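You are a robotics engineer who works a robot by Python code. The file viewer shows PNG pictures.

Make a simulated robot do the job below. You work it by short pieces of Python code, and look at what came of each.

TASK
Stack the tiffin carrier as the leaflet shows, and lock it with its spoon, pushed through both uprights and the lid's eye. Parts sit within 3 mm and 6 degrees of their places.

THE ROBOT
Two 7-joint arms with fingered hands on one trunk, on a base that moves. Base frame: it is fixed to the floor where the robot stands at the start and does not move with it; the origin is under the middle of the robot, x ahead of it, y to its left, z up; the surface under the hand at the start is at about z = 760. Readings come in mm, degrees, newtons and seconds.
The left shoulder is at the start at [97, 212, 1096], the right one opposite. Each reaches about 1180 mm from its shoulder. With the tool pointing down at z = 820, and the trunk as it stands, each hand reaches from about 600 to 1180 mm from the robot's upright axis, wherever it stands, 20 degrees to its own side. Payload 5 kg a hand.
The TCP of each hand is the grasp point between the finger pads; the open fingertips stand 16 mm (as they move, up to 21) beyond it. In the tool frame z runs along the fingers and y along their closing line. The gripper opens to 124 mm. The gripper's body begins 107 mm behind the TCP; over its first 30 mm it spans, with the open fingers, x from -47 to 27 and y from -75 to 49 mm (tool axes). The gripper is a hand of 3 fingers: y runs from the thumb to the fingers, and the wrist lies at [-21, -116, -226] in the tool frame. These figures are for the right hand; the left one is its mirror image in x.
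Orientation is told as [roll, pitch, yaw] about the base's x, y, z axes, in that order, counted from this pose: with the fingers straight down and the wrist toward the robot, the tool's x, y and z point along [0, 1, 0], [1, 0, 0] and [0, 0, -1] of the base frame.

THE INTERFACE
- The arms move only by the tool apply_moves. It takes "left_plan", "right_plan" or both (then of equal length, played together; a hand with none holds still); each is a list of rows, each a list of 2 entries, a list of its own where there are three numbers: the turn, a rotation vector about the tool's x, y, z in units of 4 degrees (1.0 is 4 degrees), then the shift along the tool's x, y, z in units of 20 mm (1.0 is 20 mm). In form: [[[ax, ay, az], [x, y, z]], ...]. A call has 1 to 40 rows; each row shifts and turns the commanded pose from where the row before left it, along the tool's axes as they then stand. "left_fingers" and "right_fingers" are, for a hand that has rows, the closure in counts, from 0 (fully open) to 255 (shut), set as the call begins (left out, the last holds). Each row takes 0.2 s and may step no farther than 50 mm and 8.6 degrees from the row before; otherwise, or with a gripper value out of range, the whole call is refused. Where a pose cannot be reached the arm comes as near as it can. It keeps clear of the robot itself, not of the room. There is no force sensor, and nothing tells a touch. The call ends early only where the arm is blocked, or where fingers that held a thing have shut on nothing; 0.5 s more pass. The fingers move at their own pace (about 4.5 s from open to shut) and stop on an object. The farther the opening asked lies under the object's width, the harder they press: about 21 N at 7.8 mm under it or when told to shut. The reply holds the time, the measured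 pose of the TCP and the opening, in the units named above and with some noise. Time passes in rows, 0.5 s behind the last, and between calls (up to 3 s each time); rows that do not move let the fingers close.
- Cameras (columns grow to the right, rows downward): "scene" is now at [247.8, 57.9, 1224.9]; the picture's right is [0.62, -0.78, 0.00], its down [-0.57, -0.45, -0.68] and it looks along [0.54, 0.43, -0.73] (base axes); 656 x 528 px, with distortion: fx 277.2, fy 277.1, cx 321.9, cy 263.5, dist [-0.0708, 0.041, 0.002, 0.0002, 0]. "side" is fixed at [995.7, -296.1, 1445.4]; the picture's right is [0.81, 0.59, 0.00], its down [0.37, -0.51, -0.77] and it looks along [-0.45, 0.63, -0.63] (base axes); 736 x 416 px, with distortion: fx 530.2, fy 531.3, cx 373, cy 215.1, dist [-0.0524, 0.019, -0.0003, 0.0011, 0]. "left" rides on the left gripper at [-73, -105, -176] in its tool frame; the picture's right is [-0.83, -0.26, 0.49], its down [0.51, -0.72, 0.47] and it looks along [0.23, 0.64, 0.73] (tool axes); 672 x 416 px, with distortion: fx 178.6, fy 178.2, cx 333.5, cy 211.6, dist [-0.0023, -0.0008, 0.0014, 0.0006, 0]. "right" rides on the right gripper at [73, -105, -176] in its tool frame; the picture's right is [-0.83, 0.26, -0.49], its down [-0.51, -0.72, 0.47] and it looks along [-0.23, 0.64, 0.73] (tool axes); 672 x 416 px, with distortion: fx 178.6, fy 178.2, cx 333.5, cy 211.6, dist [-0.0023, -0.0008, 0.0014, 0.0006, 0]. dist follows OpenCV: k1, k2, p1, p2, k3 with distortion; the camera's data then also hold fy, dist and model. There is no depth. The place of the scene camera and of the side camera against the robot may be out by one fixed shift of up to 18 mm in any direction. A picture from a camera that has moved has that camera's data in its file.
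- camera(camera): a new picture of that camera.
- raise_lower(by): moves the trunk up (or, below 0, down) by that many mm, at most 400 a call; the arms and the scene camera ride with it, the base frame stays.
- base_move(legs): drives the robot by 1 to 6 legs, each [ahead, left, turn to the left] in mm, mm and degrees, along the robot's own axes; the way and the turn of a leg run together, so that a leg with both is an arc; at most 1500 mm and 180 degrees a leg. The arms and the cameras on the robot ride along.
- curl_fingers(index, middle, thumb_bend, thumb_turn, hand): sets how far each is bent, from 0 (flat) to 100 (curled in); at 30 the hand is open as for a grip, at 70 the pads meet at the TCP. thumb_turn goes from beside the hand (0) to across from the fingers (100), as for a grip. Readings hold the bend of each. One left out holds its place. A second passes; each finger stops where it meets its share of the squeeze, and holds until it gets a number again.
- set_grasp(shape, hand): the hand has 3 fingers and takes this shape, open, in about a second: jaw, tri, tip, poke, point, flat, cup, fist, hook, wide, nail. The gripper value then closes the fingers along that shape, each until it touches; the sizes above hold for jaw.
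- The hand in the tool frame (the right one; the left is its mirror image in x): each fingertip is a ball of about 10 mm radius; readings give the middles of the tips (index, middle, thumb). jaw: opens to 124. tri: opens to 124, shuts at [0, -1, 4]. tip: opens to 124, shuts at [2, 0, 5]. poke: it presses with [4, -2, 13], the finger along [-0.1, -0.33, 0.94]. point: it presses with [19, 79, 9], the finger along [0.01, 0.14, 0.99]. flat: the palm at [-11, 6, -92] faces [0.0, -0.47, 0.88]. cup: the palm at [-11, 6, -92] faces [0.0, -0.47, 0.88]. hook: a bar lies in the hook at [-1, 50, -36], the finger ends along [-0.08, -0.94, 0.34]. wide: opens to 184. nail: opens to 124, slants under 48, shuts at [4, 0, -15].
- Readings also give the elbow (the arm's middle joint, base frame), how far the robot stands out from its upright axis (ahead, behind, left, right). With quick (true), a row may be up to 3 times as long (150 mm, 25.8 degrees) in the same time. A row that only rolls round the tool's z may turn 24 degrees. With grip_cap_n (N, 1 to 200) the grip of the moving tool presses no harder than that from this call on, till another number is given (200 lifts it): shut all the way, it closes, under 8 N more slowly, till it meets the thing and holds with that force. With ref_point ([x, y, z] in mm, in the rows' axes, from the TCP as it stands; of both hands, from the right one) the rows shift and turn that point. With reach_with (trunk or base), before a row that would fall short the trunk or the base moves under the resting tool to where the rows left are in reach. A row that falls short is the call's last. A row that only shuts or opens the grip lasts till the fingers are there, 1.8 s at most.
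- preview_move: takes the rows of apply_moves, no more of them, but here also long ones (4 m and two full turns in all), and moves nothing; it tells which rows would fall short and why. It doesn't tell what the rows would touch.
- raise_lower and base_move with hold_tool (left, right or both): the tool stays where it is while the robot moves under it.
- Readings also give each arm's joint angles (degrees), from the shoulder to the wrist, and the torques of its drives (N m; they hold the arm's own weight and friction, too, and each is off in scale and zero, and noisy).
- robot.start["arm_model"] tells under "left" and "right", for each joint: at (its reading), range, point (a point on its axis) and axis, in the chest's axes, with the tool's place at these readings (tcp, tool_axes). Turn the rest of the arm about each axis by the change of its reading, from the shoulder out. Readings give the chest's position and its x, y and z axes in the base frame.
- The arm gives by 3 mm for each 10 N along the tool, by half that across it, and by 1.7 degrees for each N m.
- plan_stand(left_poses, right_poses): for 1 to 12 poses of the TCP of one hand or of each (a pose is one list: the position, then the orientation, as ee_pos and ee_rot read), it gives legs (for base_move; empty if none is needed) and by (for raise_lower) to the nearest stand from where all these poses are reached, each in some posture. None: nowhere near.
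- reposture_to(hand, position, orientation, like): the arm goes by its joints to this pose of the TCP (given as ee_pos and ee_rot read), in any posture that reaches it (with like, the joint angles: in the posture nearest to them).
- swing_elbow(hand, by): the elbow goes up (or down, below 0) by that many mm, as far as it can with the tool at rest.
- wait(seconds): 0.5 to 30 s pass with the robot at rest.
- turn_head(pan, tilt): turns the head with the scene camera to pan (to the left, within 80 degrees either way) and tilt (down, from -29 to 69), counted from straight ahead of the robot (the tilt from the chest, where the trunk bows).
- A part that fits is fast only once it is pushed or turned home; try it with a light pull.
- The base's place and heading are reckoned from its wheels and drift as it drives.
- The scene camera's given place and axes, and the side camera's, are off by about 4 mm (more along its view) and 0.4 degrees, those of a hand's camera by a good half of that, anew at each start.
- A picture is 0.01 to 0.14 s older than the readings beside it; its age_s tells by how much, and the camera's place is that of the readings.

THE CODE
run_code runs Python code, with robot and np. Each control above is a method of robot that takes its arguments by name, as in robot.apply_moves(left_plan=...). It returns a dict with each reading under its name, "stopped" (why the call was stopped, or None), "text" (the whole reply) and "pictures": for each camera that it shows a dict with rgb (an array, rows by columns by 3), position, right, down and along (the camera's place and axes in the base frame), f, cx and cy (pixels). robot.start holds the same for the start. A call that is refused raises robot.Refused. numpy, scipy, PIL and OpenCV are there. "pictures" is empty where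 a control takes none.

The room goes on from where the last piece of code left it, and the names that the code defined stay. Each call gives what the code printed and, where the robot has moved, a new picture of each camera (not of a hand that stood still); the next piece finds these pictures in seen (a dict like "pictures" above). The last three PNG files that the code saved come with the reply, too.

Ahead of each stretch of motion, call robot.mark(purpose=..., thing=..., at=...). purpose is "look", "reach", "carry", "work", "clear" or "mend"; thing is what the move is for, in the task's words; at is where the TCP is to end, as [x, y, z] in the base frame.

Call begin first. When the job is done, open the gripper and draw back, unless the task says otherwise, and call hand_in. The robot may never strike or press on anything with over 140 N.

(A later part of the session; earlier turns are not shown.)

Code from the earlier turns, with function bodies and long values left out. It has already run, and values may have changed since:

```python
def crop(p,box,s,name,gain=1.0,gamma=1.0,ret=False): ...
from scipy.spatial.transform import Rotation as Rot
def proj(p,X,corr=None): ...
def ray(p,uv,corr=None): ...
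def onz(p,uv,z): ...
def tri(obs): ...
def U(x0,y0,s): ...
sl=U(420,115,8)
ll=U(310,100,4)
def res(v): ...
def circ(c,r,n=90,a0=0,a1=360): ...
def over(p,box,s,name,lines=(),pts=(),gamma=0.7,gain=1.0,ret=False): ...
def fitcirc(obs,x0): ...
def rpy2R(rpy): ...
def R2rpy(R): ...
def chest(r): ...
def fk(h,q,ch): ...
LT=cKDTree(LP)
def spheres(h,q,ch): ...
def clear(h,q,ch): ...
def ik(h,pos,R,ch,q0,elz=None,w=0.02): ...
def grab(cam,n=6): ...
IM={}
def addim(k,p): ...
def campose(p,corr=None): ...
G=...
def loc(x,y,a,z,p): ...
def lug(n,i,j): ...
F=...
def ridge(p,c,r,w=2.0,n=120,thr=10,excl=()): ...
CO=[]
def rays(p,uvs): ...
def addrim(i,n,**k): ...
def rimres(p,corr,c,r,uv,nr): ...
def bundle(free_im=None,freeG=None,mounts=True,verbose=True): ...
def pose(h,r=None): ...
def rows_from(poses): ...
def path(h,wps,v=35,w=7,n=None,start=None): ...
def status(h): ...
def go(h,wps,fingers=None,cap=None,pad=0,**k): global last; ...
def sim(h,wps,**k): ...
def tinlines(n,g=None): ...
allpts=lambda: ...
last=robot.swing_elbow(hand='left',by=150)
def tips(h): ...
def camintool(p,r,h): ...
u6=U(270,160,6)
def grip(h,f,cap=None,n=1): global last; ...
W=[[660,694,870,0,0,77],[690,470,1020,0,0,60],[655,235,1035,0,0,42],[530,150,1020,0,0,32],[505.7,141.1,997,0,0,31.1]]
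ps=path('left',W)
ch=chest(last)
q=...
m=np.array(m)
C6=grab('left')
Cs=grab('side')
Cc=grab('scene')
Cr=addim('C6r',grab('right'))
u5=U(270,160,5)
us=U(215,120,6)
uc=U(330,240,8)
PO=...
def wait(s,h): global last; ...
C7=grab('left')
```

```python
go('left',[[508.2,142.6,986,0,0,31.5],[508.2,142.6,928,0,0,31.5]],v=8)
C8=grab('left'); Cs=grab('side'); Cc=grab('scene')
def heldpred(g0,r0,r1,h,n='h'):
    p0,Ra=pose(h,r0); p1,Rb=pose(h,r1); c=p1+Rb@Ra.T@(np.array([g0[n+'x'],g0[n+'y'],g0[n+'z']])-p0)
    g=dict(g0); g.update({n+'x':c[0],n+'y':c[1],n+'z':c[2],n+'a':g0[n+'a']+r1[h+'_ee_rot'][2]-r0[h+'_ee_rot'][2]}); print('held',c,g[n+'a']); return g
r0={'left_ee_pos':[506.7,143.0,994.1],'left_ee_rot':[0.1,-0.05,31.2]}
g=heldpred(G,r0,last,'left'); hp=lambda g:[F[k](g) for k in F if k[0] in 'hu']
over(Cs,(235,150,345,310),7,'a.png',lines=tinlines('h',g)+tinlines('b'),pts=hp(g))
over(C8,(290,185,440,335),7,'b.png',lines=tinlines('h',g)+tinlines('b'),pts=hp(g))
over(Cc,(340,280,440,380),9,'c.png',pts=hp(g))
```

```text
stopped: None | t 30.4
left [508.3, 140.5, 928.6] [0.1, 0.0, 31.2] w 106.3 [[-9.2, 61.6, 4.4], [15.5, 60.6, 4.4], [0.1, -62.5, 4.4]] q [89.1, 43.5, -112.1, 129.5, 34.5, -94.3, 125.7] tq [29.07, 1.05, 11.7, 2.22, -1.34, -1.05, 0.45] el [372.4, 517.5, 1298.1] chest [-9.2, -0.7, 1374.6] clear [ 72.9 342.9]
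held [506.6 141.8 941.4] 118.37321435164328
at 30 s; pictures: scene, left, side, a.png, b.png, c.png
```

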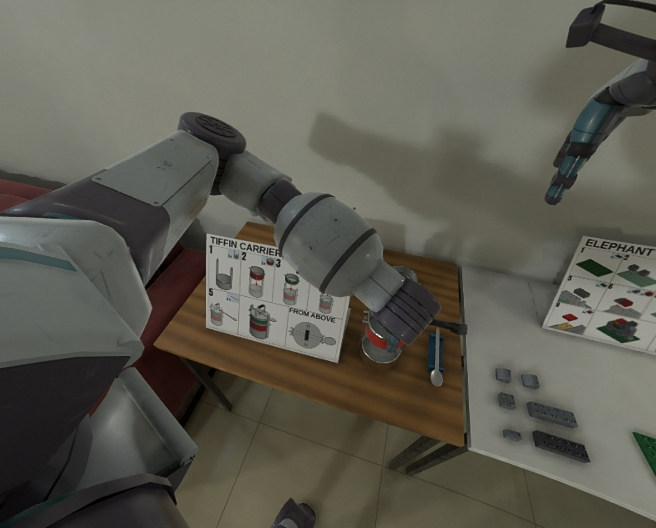

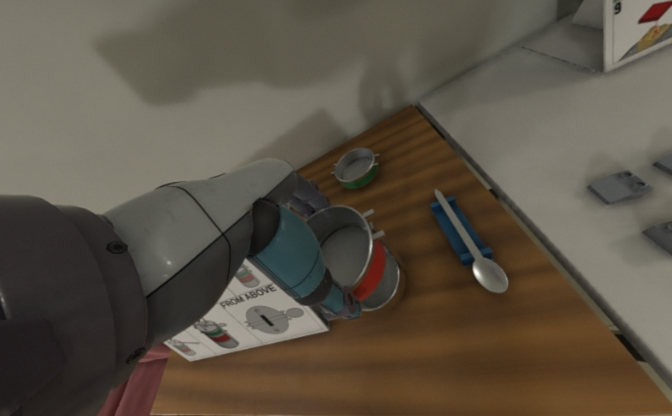

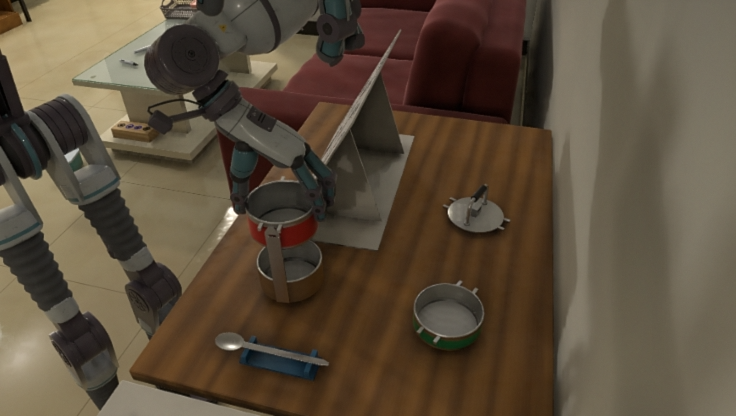

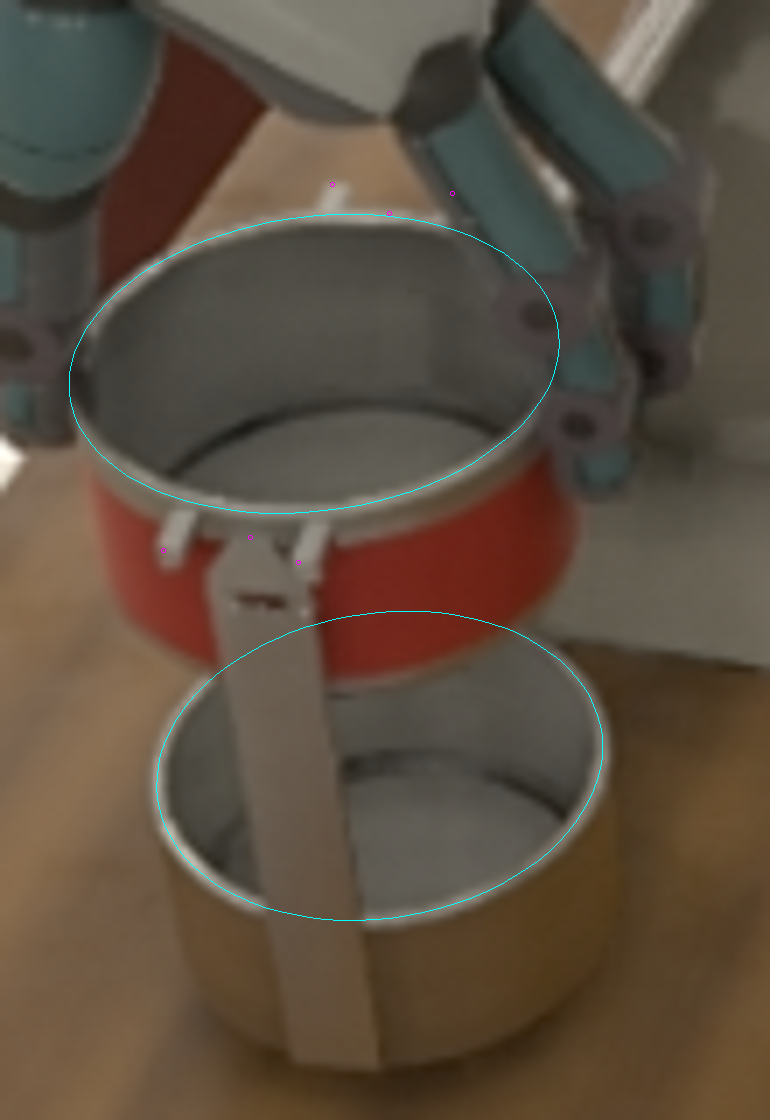

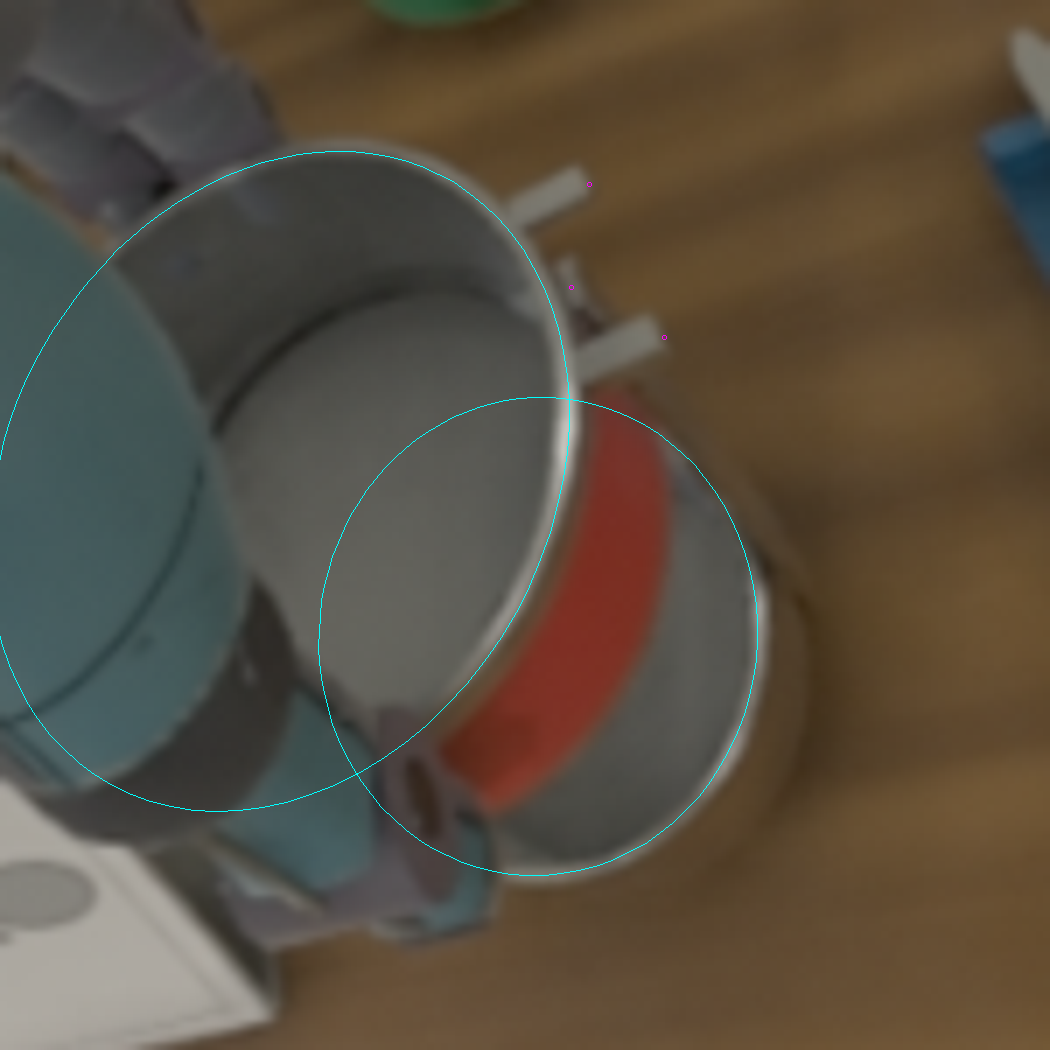

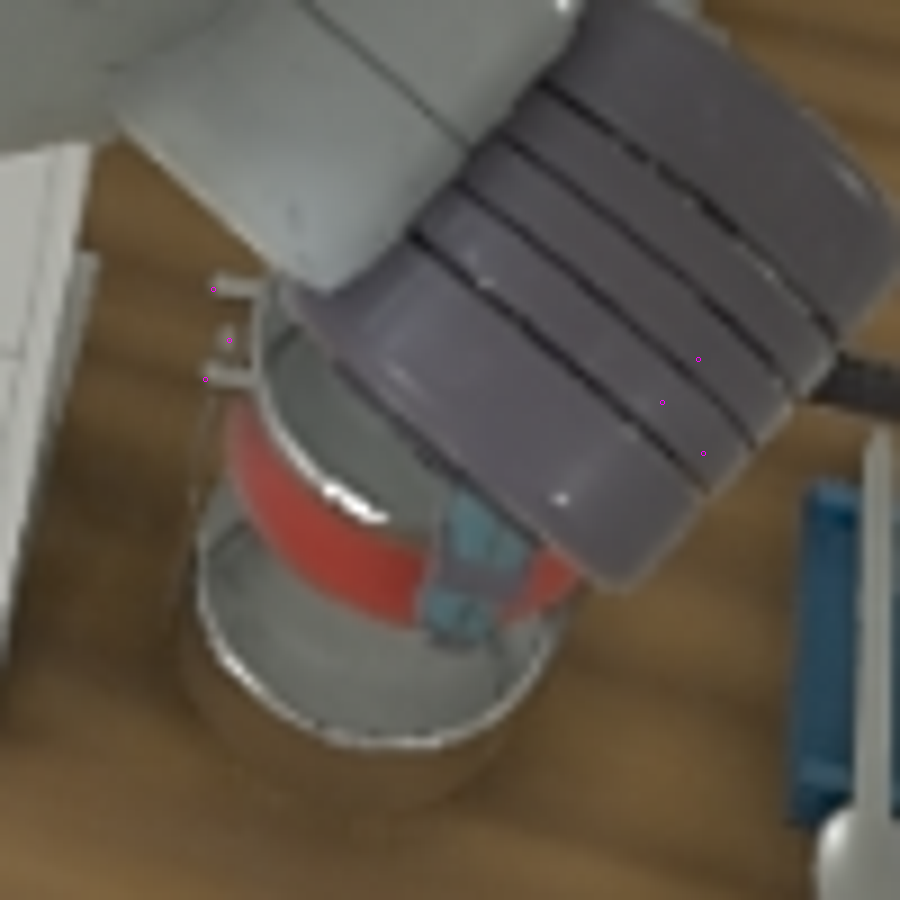

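```python
print(C8['position']-C7['position'],np.degrees(Rot.from_matrix(campose(C8)[0]@campose(C7)[0].T).as_rotvec()).round(2).tolist())
addim('C8',C8); addim('C8s',Cs); addim('C8c',Cc)
def newheld(n,x,y,a,z):
    G.update({n+'x':x,n+'y':y,n+'a':a,n+'z':z}); F.update({n+'Rn':lug(n,-1,1),n+'Rf':lug(n,-1,-1),n+'Ln':lug(n,1,1),n+'Lf':lug(n,1,-1)})
newheld('i',507.,143.5,118.6,941.)
ua=U(235,150,7); ub=U(290,185,7); uc=U(340,280,9)
PO+=[('C8s','iRn',np.array(ua(171,551)),.5),('C8s','iRf',np.array(ua(305,563)),.5),('C8s','iLn',np.array(ua(340,184)),.5),('C8','iRf',np.array(ub(585,177)),.5),('C8','iRn',np.array(ub(658,330)),.5),
('C8c','iLf',np.array(uc(211,285)),.5),('C8c','iLn',np.array(uc(204,374)),.5),('C8c','uL',np.array(uc(229,338)),.5),('C8','uR',np.array(ub(572,281)),.5),('C8','stip',np.array(ub(1021,31)),.6),('C8c','stip',np.array(uc(881,428)),.6)]
print(addrim('C8','i',thr=4,w=2,excl=[(70,200)]),addrim('C8s','i',thr=5,excl=[(345,100),(195,220)]),addrim('C8c','i',thr=5,excl=[(200,100)]),addrim('C8','g',thr=4),addrim('C8','b',thr=4,excl=[(280,185)]),addrim('C8c','b',thr=4,excl=[(270,130)]))
bundle(free_im=['C8','C8c'],freeG=['ix','iy','ia','iz'],mounts=False)
```

```text
[  2.1  -2.5 -66.2] [0.12, -0.08, 0.02]
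59 65 29 69 32 44
{'ix': 507.3, 'iy': 142.6, 'ia': 118.6, 'iz': 941.5}
C8 [-0.37, 0.05, 0.1, -0.01, 0.04, 0.22]
C8c [-0.04, -0.03, -0.11, -0.01, 0.02, -0.01]
big [('Aleft', 'g-n', [-0.1, -0.9]), ('Bright', 'sbowl', [1.4, -0.4])]
rims [('Ascene', 'b', 107, 0.2), ('Ascene', 'g', 75, 0.17), ('Aright', 'b', 67, 0.23), ('Aright', 'g', 49, 0.14), ('Aleft', 'g', 80, 0.18), ('Bside', 'b', 101, 0.16), ('Bside', 'g', 110, 0.18), ('Bside', 'r', 114, 0.18), ('Bleft', 'b', 77, 0.16), ('Bleft', 'g', 41, 0.12), ('Bleft', 'r', 77, 0.23), ('Bright', 'b', 56, 0.15), ('Bright', 'g', 46, 0.24), ('Bscene', 'b', 97, 0.19), ('Bscene', 'g', 47, 0.2), ('C1', 'r', 58, 0.13), ('C2s', 'q', 114, 0.2), ('C2', 'q', 57, 0.4), ('C3', 'q', 51, 0.3), ('C6', 'g', 43, 0.29), ('C6', 'b', 36, 0.32), ('C6c', 'b', 48, 0.33), ('C6r', 'g', 45, 0.23), ('C6s', 'b', 103, 0.15), ('C6', 'h', 59, 0.27), ('C6s', 'h', 66, 0.38), ('C6c', 'h', 40, 0.34), ('C8', 'i', 59, 0.26), ('C8s', 'i', 65, 0.33), ('C8c', 'i', 29, 0.23), ('C8', 'g', 69, 0.2), ('C8', 'b', 32, 0.1), ('C8c', 'b', 44, 0.13)]
at 30 s; pictures: none, as the robot has not moved
```

```python
p=IM['C6s']; c=np.array([G['hx'],G['hy'],G['hz']])
over(p,(230,165,325,225),12,'a.png',lines=[circ(c-[0,0,d],54.8,a0=215,a1=380) for d in (0,45,50,55)])
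p=IM['Bside']; c=np.array([G['bx'],G['by'],G['bz']])
over(p,(250,260,330,312),12,'b.png',lines=[circ(c-[0,0,d],54.8,a0=215,a1=400) for d in (0,50,55,60)])
p=IM['C2']; c=np.array([G['gx'],G['gy'],G['gz']])
over(p,(220,25,330,185),7,'c.png',pts=[F[k](G) for k in ['uR','sR']])
```

```text
at 30 s; pictures: a.png, b.png, c.png
```

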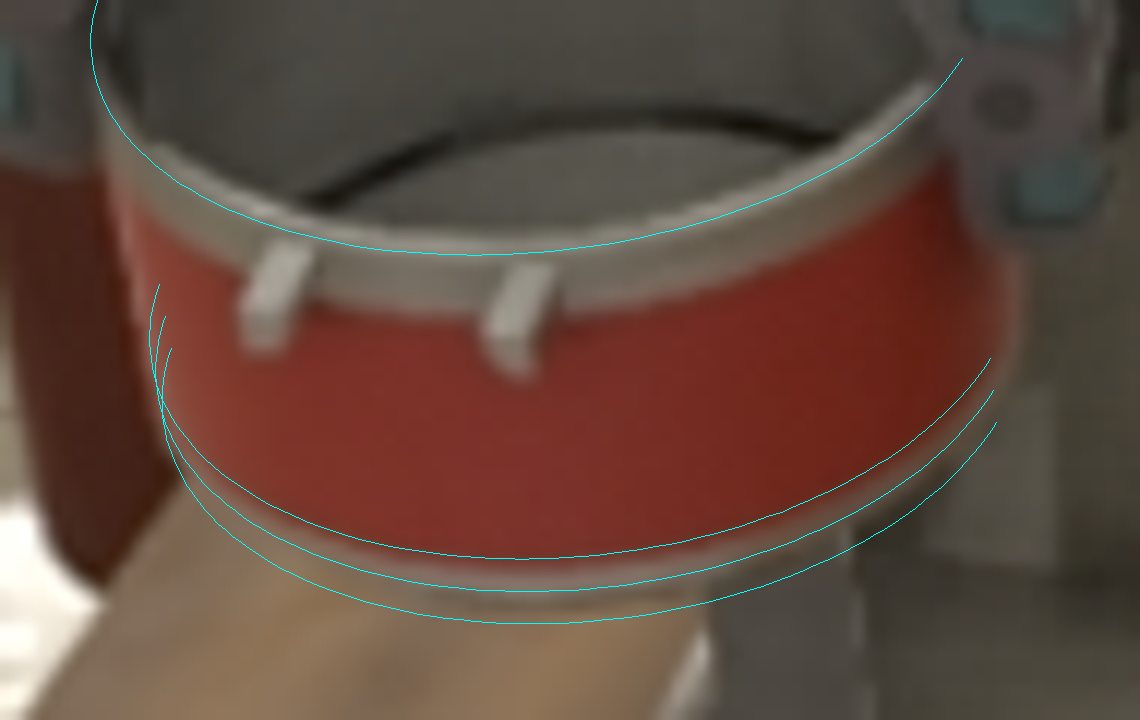

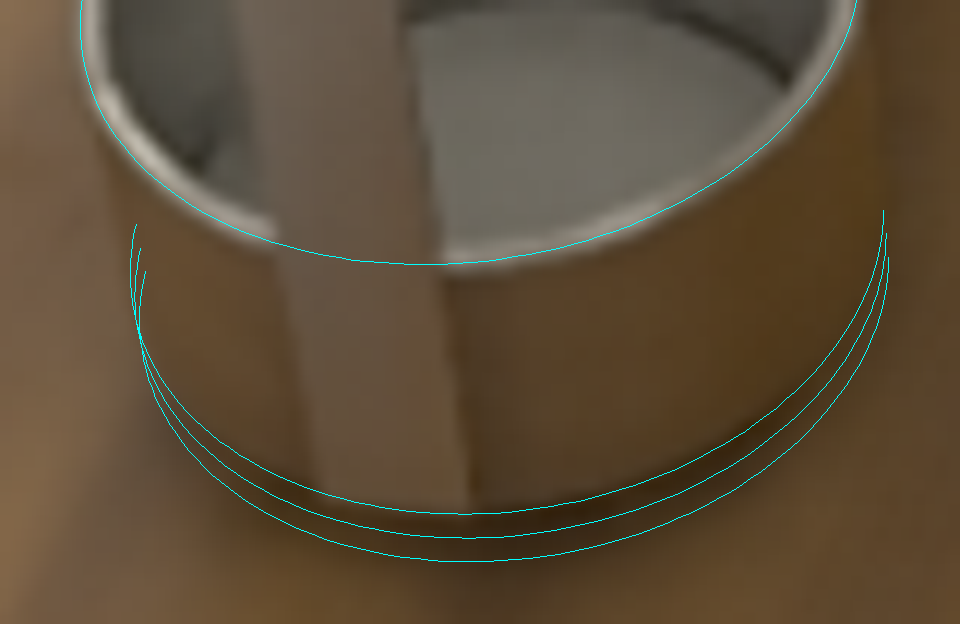

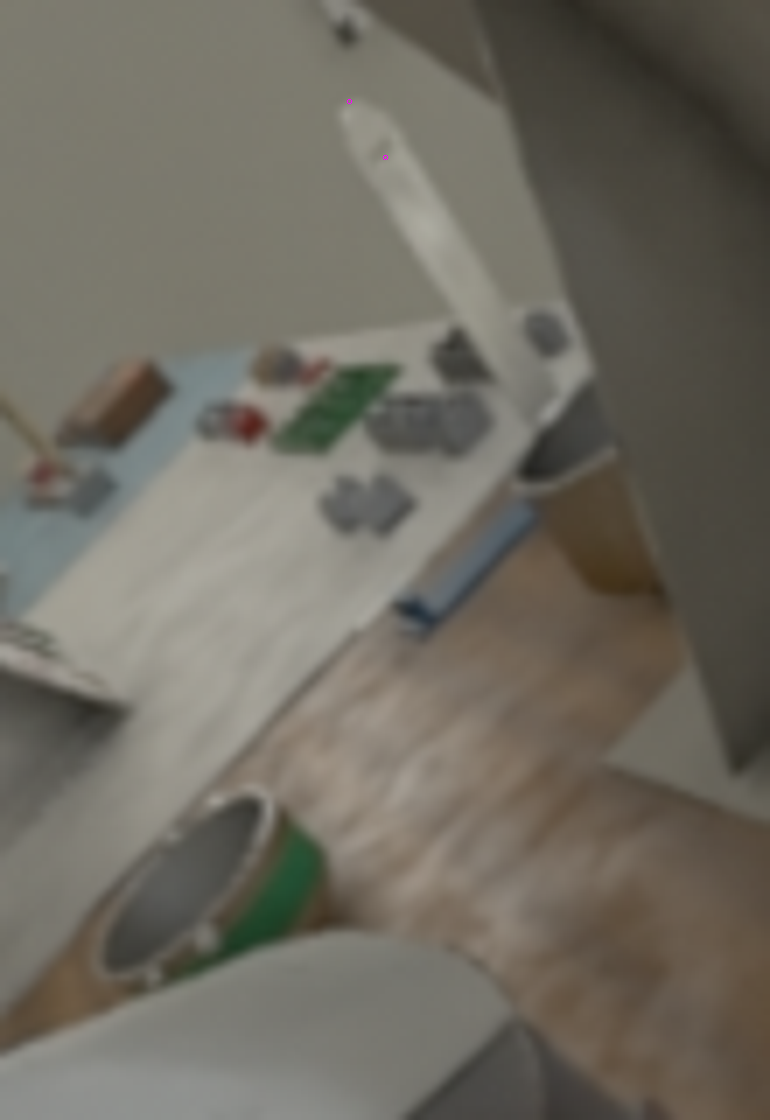

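```python
def rel(h,ds,**k):
    s=np.r_[last[h+'_ee_pos'],last[h+'_ee_rot']]
    go(h,[s+np.r_[d,np.zeros(6-len(d))] for d in ds],**k)
rel('left',[[-0.7,1.3,-6],[-0.7,1.3,-74]],v=7)
C9=addim('C9',grab('left')); Cs=addim('C9s',grab('side')); Cc=addim('C9c',grab('scene'))
newheld('j',506.5,143.9,118.6,867.5)
print(addrim('C9','j',thr=4,w=2.5,excl=[(70,200)]),addrim('C9s','j',thr=5,excl=[(345,100),(195,220),(285,315)]),addrim('C9c','j',thr=5,excl=[(200,100)]),addrim('C9','g',thr=4))
bundle(free_im=['C9','C9c'],freeG=['jx','jy','jz'],mounts=False,verbose=False); print([G['j'+k] for k in 'xyz'])
hp=lambda n:[F[k](G) for k in F if k[0] in n+'u']
over(Cs,(235,160,345,310),7,'a.png',lines=tinlines('j'),pts=hp('j'))
over(C9,(270,150,440,335),6,'b.png',lines=tinlines('j'),pts=hp('j'))
```

```text
stopped: None | t 33.3
left [506.4, 142.9, 855.4] [0.1, -0.1, 31.2] w 105.9 [[-9.2, 61.6, 4.4], [15.5, 60.6, 4.4], [0.1, -62.5, 4.4]] q [84.0, 41.7, -115.6, 124.3, 28.2, -90.6, 128.0] tq [28.93, 2.09, 11.36, 3.35, -1.15, -1.03, 0.41] el [374.3, 504.8, 1259.3] chest [-8.9, -0.7, 1374.2] clear [ 70.6 344.4]
57 56 23 71
[np.float64(505.3436029934304), np.float64(144.52994203922637), np.float64(869.2532179766663)]
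at 33 s; pictures: scene, left, side, a.png, b.png
```

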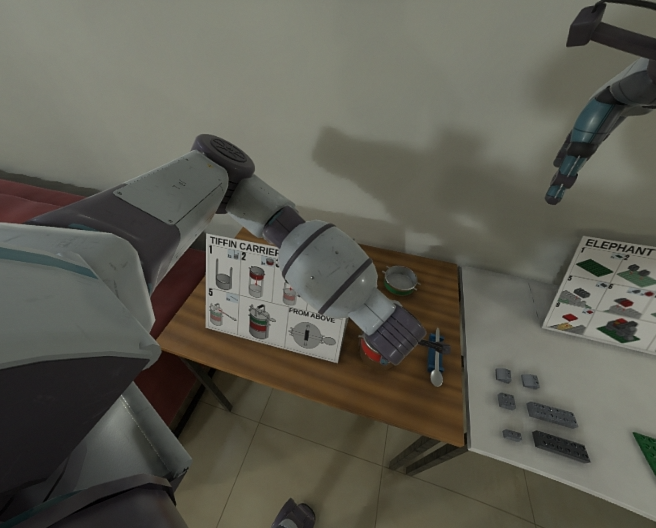

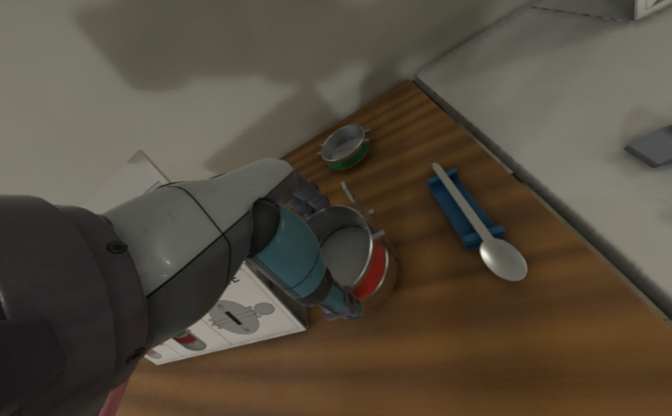

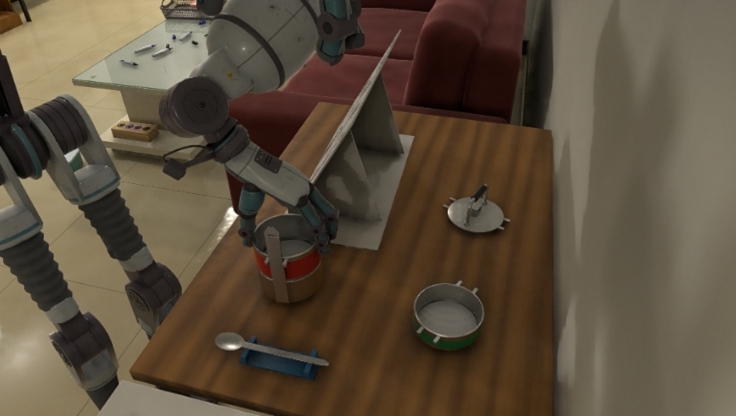

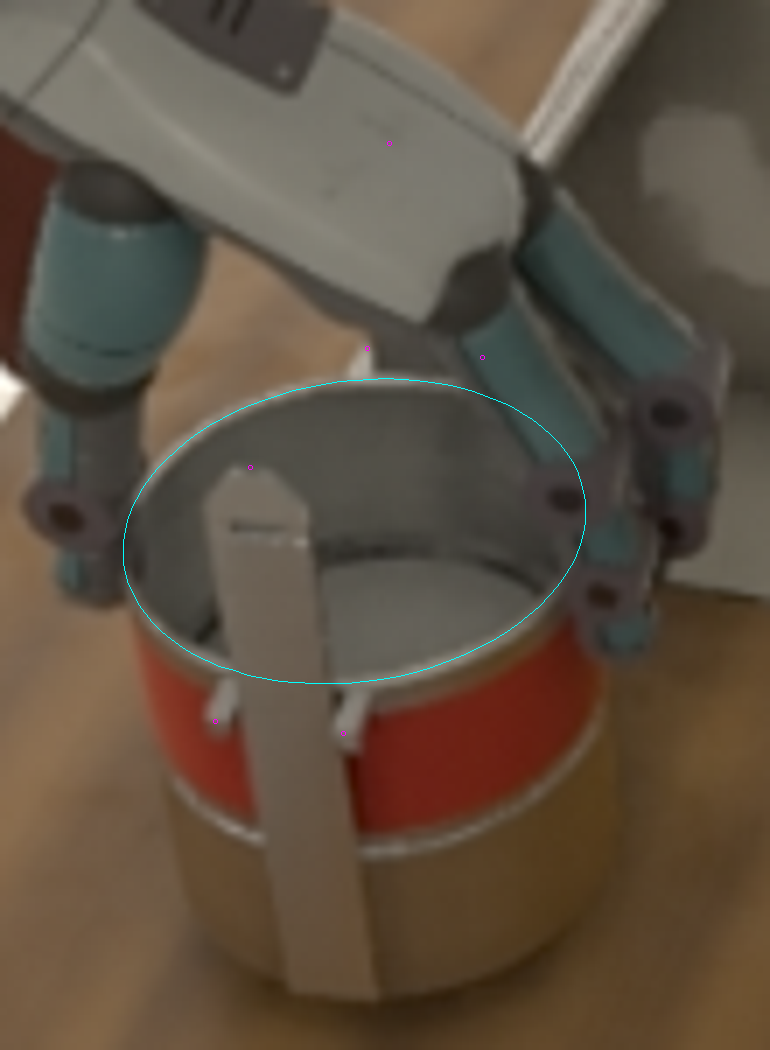

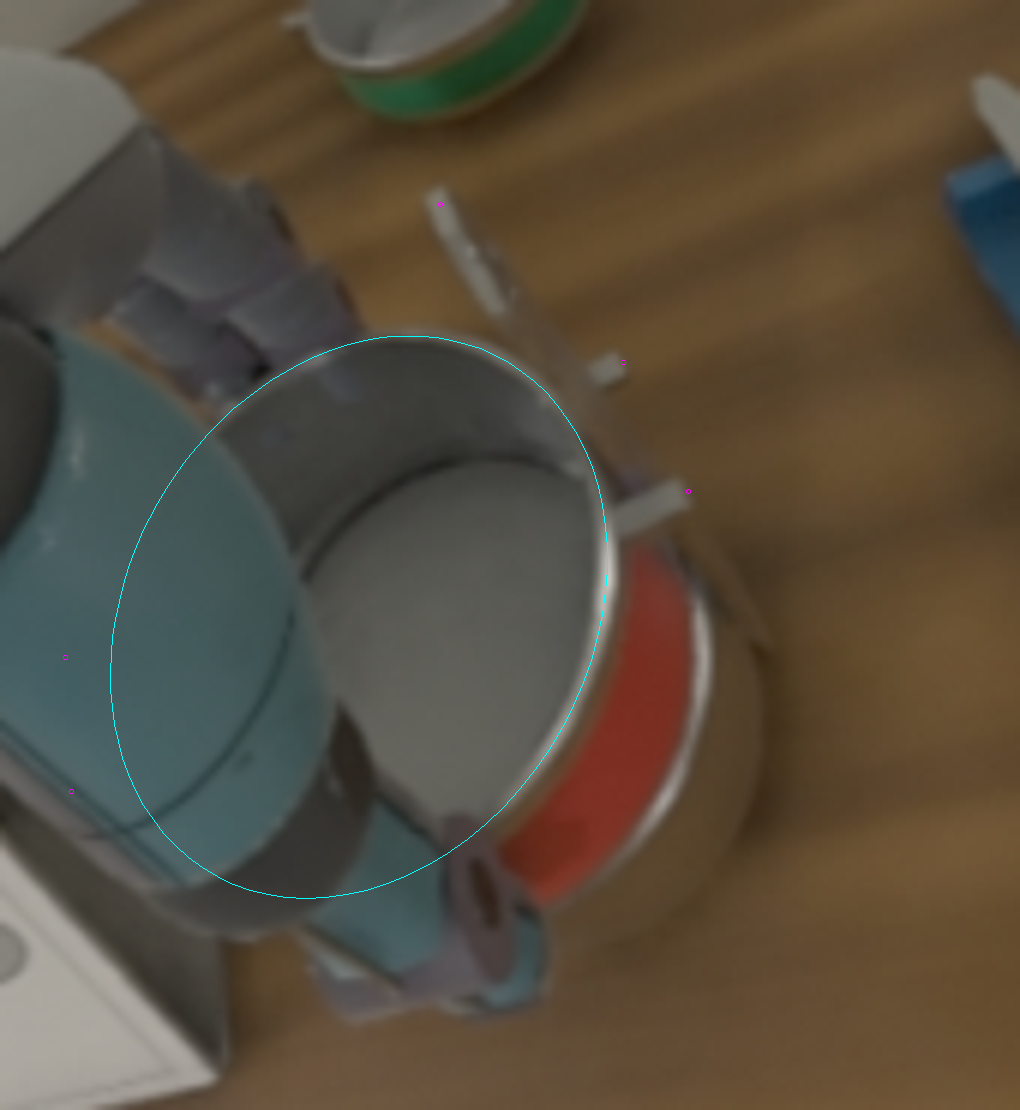

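```python
rel('left',[[0.9,-0.7,-2.6]],n=2)
robot.mark(purpose="clear",thing="red tin",at=[507,142,990])
grip('left',0)
D1=addim('D1',grab('left')); Cs=addim('D1s',grab('side'))
newheld('k',506.5,143.9,118.6,867.5)
print(addrim('D1','k',thr=4,w=2.5,excl=[(70,200)]),addrim('D1s','k',thr=5,excl=[(345,100),(285,315)]),addrim('D1','g',thr=4))
bundle(free_im=['D1'],freeG=['kx','ky','kz'],mounts=False,verbose=False); print([G['k'+k] for k in 'xyz'])
over(Cs,(235,160,345,310),7,'a.png',lines=tinlines('k'),pts=hp('k'))
over(D1,(270,150,440,335),6,'b.png',lines=tinlines('k'),pts=hp('k'))
crop(D1,(415,150,545,295),8,'c.png',gamma=.7)
```

```text
stopped: None | t 33.9
left [507.0, 141.7, 854.3] [0.1, -0.2, 31.2] w 105.8 [[-9.2, 61.6, 4.4], [15.5, 60.6, 4.4], [0.1, -62.5, 4.4]] q [83.9, 41.5, -115.5, 124.0, 28.1, -90.6, 128.1] tq [25.98, 0.7, 9.62, 2.17, -0.72, -0.01, 0.46] el [374.5, 503.6, 1257.0] chest [-9.3, 0.9, 1375.1] clear [ 70.8 342.2]
stopped: None | t 35.8
left [507.0, 141.1, 851.3] [0.1, 0.0, 31.2] w 119.2 [[-8.9, 71.7, 3.7], [16.0, 72.4, 5.0], [-0.1, -72.2, 2.2]] q [83.7, 41.5, -115.5, 123.8, 28.0, -90.4, 128.0] tq [28.95, 2.27, 12.19, 2.82, -1.02, -0.96, 0.39] el [374.7, 504.0, 1255.1] chest [-7.0, 0.2, 1373.7] clear [ 72.1 340.9]
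53 53 66
[np.float64(504.3491936314236), np.float64(143.206064269597), np.float64(869.2116639639468)]
at 36 s; pictures: scene, left, side, a.png, b.png, c.png
```

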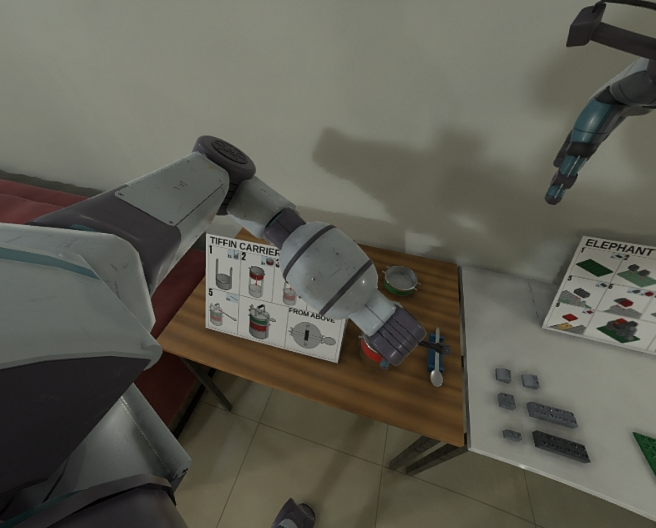

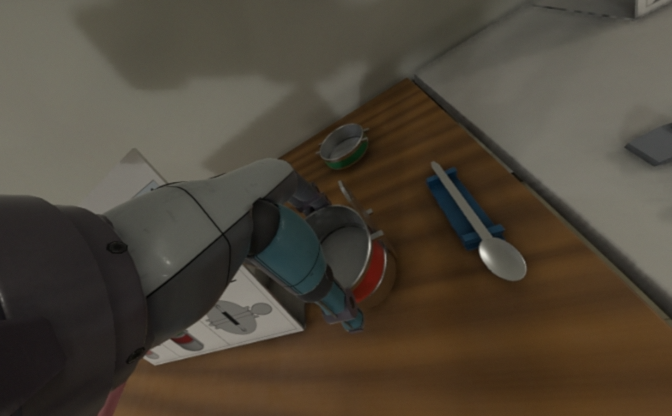

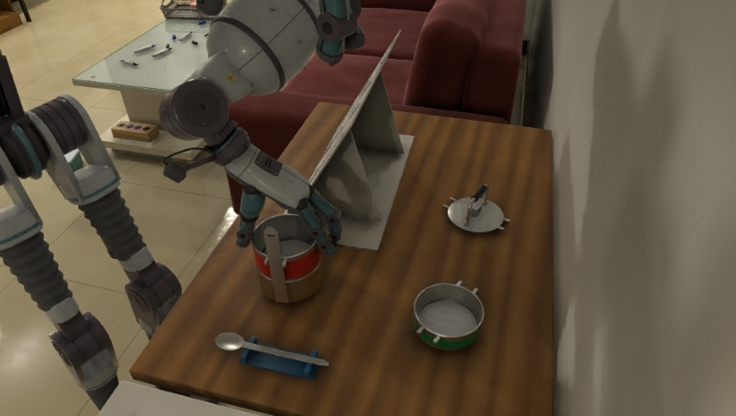

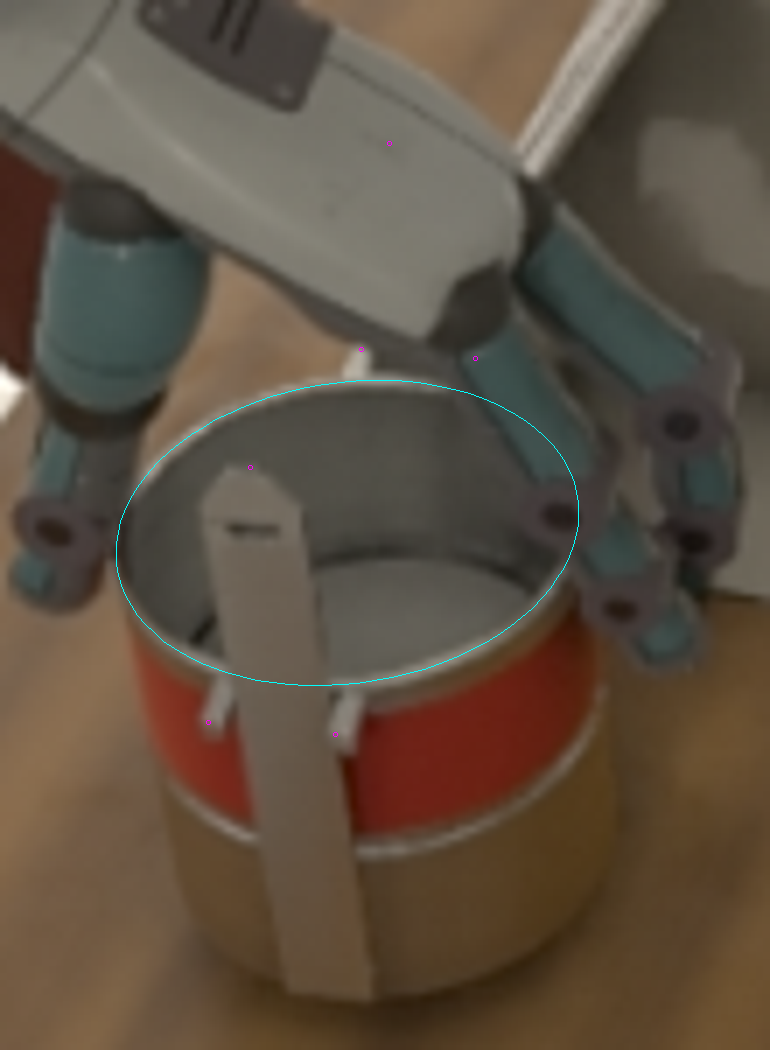

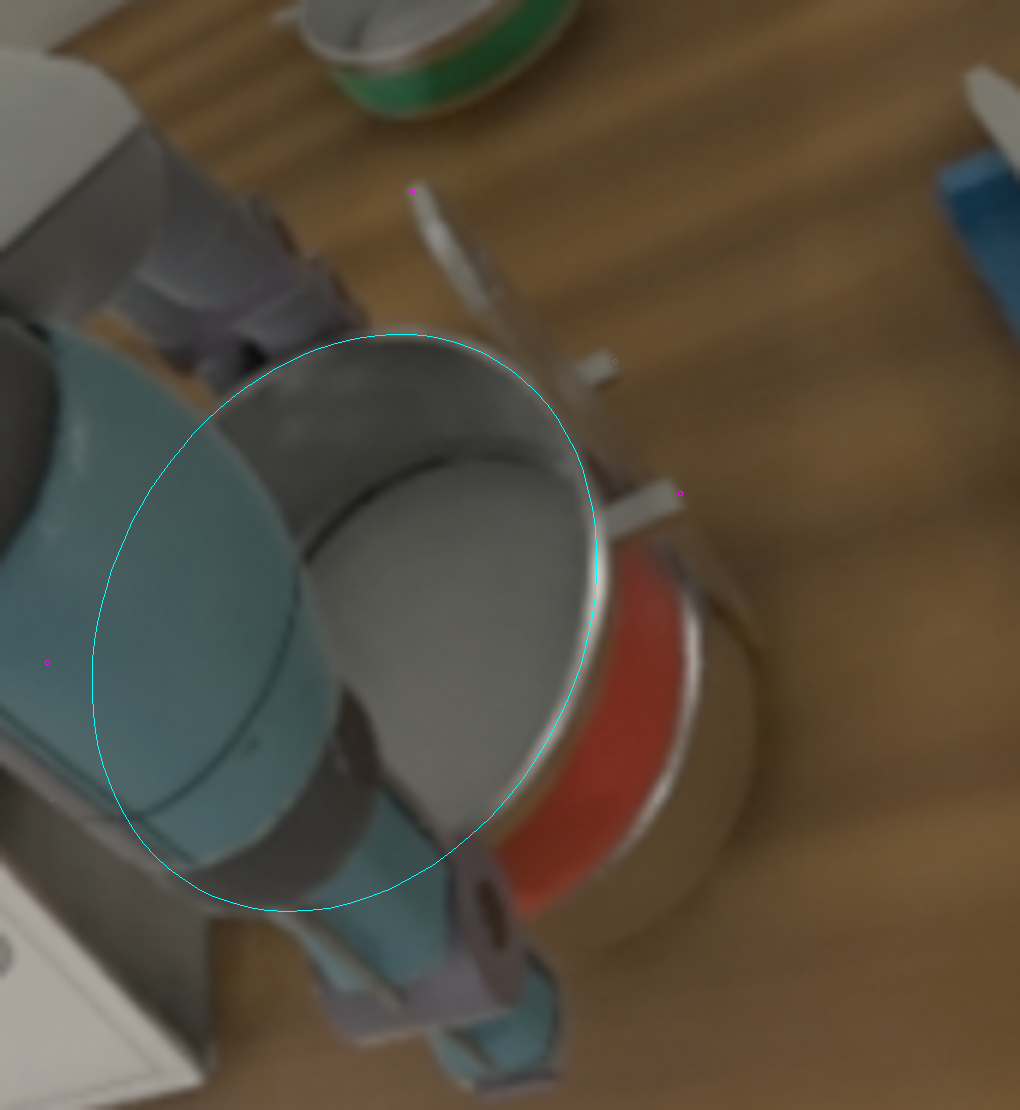

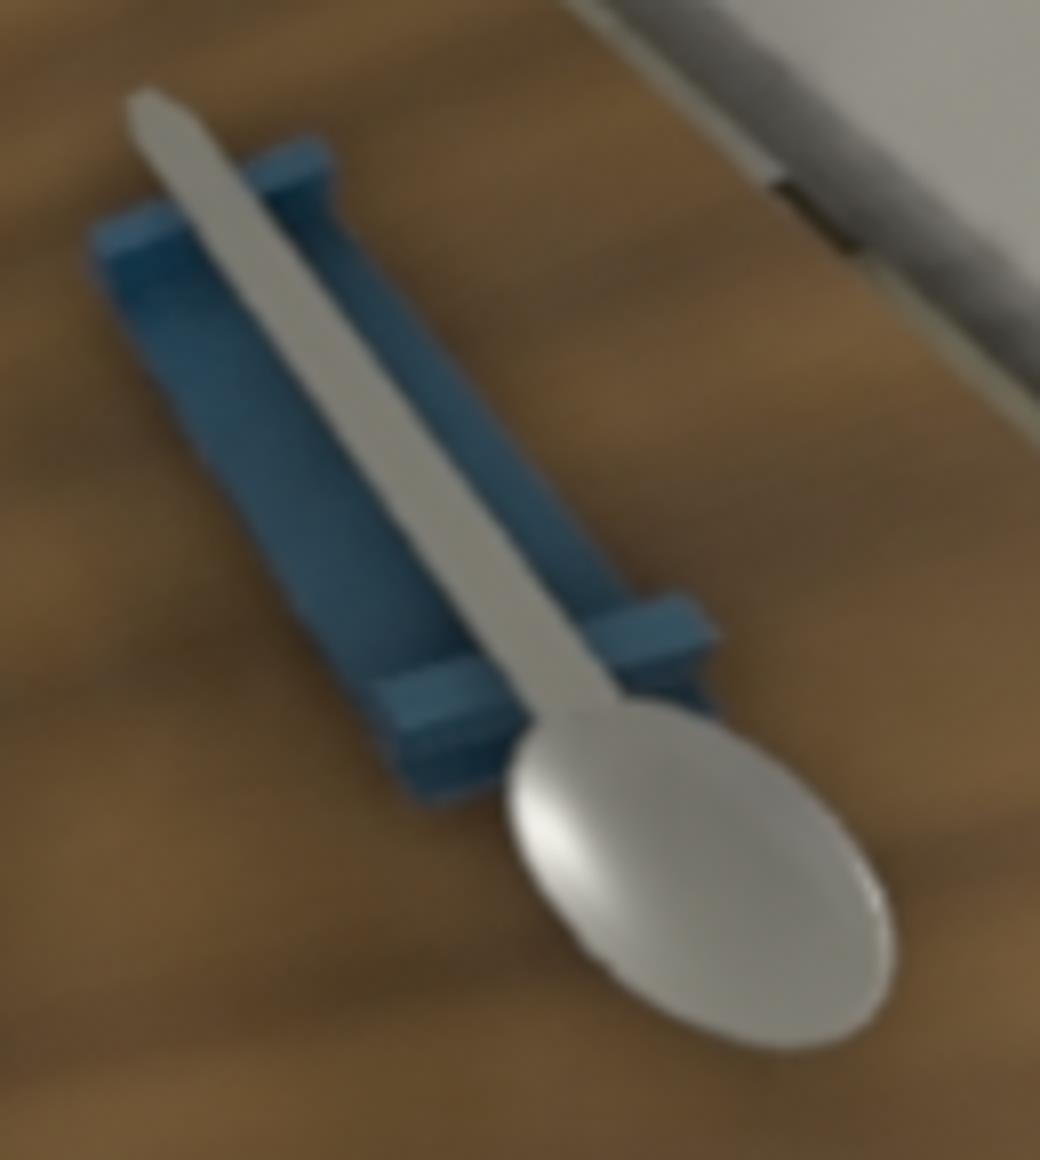

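```python
ur=U(0,200,4)
h1=tri([(IM['Bside'],sl(432,672)),(IM['Aleft'],ll(362,470)),(IM['C6r'],ur(338,105))])
h2=tri([(IM['Bside'],sl(516,573)),(IM['Aleft'],ll(294,506)),(IM['C6r'],ur(252,73))])
eye=tri([(IM['Bside'],sl(458,733)),(IM['Aleft'],ll(343,512))])
print(h1,h2,(h1+h2)/2,eye,[round(G[k],1) for k in['lx','ly','lya','lz']])
WL=[[507,141,950,0,0,31.2],[560,165,1000,0,2,28],[680,270,1000,0,7,15],[692,430,950,0,11,4],[686,486,875,0,12,1.8]]
sim('left',WL+[[684,486,820,0,12,1.8]])
WR=[[740,120,1050,0,0,0],[773.5,220,880,0,0,-0.2],[773.5,220,840,0,0,-0.2]]
sim('right',WR+[[773.5,220,789,0,0,-0.2]])
```

```text
[684.6 468.1 821.4] [683.1 511.8 823.9] [683.8 490.  822.7] [683.6 489.8 788.7] [np.float64(684.4), np.float64(489.3), np.float64(1.8), np.float64(773.7)]
n 22 maxerr 0.0 min clear [57.  48.5] q [  87.4   61.5 -112.3   82.8   70.3  -35.5   37.3] el [ 262.   616.6 1305.3]
every row is in reach
left fingertips at the last pose, as now bent (base frame): [[753.0, 480.0, 803.0], [753.0, 505.0, 802.0], [613.0, 484.0, 834.0]]
n 19 maxerr 0.0 min clear [80.8 70.8] q [ 60.7  -3.4 -71.8  56.9  14.2 -65.5  65.6] el [ 392.9 -149.2 1084.6]
every row is in reach
right fingertips at the last pose, as now bent (base frame): [[845.0, 230.0, 786.0], [846.0, 205.0, 785.0], [702.0, 222.0, 788.0]]
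at 36 s; pictures: scene, side
```

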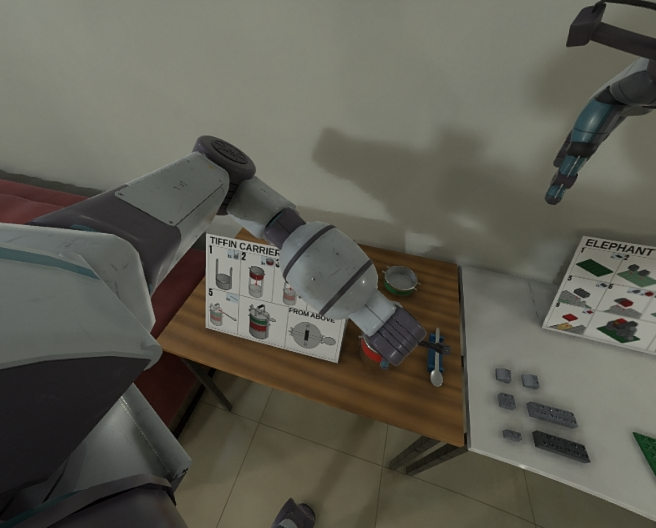

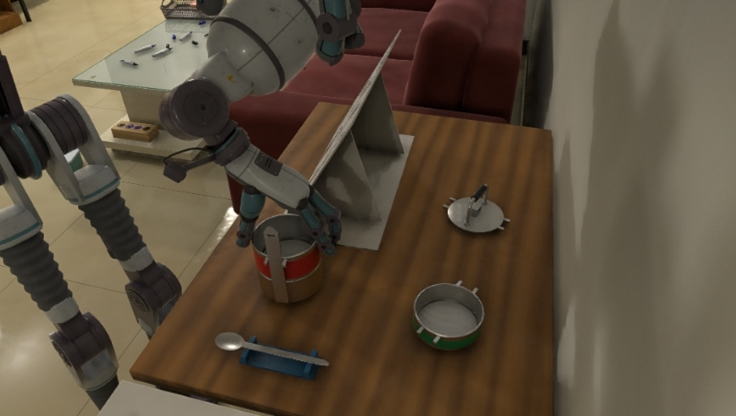

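```python
UP=np.array([loc(G['bx'],G['by'],G['ba'],z,(s*58.7,0,0)) for s in(-1,1) for z in range(820,940,13)])
def both(pl,pr,dl=0,dr=0):
    pl=[pl[0]]*dl+pl; pr=[pr[0]]*dr+pr; n=max(len(pl),len(pr)); pl=pl+[pl[-1]]*(n-len(pl)); pr=pr+[pr[-1]]*(n-len(pr))
    ql=np.array(last['left_joint angles']); qr=np.array(last['right_joint angles']); ch=chest(last); m=[]
    for a,b in zip(pl,pr):
        ql,e1=ik('left',*a,ch,ql); qr,e2=ik('right',*b,ch,qr); s1=spheres('left',ql,ch); s2=spheres('right',qr,ch)
        d=(np.linalg.norm(s1[:,None,:3]-s2[None,:,:3],axis=2)-s1[:,None,3]-s2[None,:,3]).min()
        du=[(np.linalg.norm(s[:13,None,:3]-UP[None],axis=2)-s[:13,None,3]).min() for s in (s1,s2)]
        m.append([-e1,-e2,d,*clear('left',ql,ch),*clear('right',qr,ch),*du])
    m=np.array(m); print('rows',n-1,'min[-errL,-errR,arms,Lleaf,Lwall,Rleaf,Rwall,Lup,Rup]',m.min(0),ql,qr)
    return rows_from(pl),rows_from(pr),m.min(0)
pl=path('left',WL,v=28); pr=path('right',WR,v=38)
rl,rr_,m=both(pl,pr,dr=15)
```

```text
rows 31 min[-errL,-errR,arms,Lleaf,Lwall,Rleaf,Rwall,Lup,Rup] [ -0.   -0.   67.4  58.1  48.5  87.4  70.8 108.3  66.9] [  91.8   64.2 -111.4   86.7   72.   -40.3   35.8] [ 62.6  -1.8 -70.6  62.7  15.9 -70.9  64.7]
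at 36 s; pictures: none, as the robot has not moved
```

```python
robot.mark(purpose="reach",thing="green tin",at=[773.5,220,789])
last=robot.apply_moves(left_plan=rl,right_plan=rr_); status('left'); status('right')
E1=addim('E1',grab('right')); El=addim('E1l',grab('left')); Es=addim('E1s',grab('side')); Ec=addim('E1c',grab('scene'))
over(E1,(230,160,410,350),6,'a.png',lines=tinlines('g'),pts=hp('g'))
over(El,(270,160,450,350),6,'b.png',lines=[circ([G['lx'],G['ly'],G['lz']],55),[h1,h2]],pts=hp('l'))
over(Es,(235,160,345,310),7,'c.png',lines=tinlines('k'),pts=hp('k'))
```

```text
stopped: None | t 42.5
left [686.9, 486.9, 878.1] [-0.2, 11.8, 1.8] w 120.5 [[-8.9, 70.5, 3.6], [16.0, 72.4, 5.0], [-0.7, -72.6, 2.1]] q [92.7, 64.0, -112.7, 86.6, 72.6, -39.7, 35.7] tq [29.55, 1.84, 14.81, -4.22, -0.02, 0.58, 0.44] el [246.9, 626.7, 1330.8] chest [-7.1, 0.5, 1373.9] clear [98.8 47.7]
stopped: None | t 42.5
right [773.4, 221.5, 841.0] [0.0, 0.1, -0.4] w 123.7 [[8.8, 71.6, 4.2], [-15.6, 72.5, 5.2], [0.0, -72.1, 2.7]] q [65.7, -1.2, -76.1, 62.2, 20.3, -69.8, 68.2] tq [43.25, -5.55, 12.41, 11.44, -0.91, 0.79, -0.1] el [414.2, -165.5, 1115.5] chest [-7.1, 0.5, 1373.9] clear [86.8 69.7]
at 43 s; pictures: scene, right, left, side, a.png, b.png, c.png
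```

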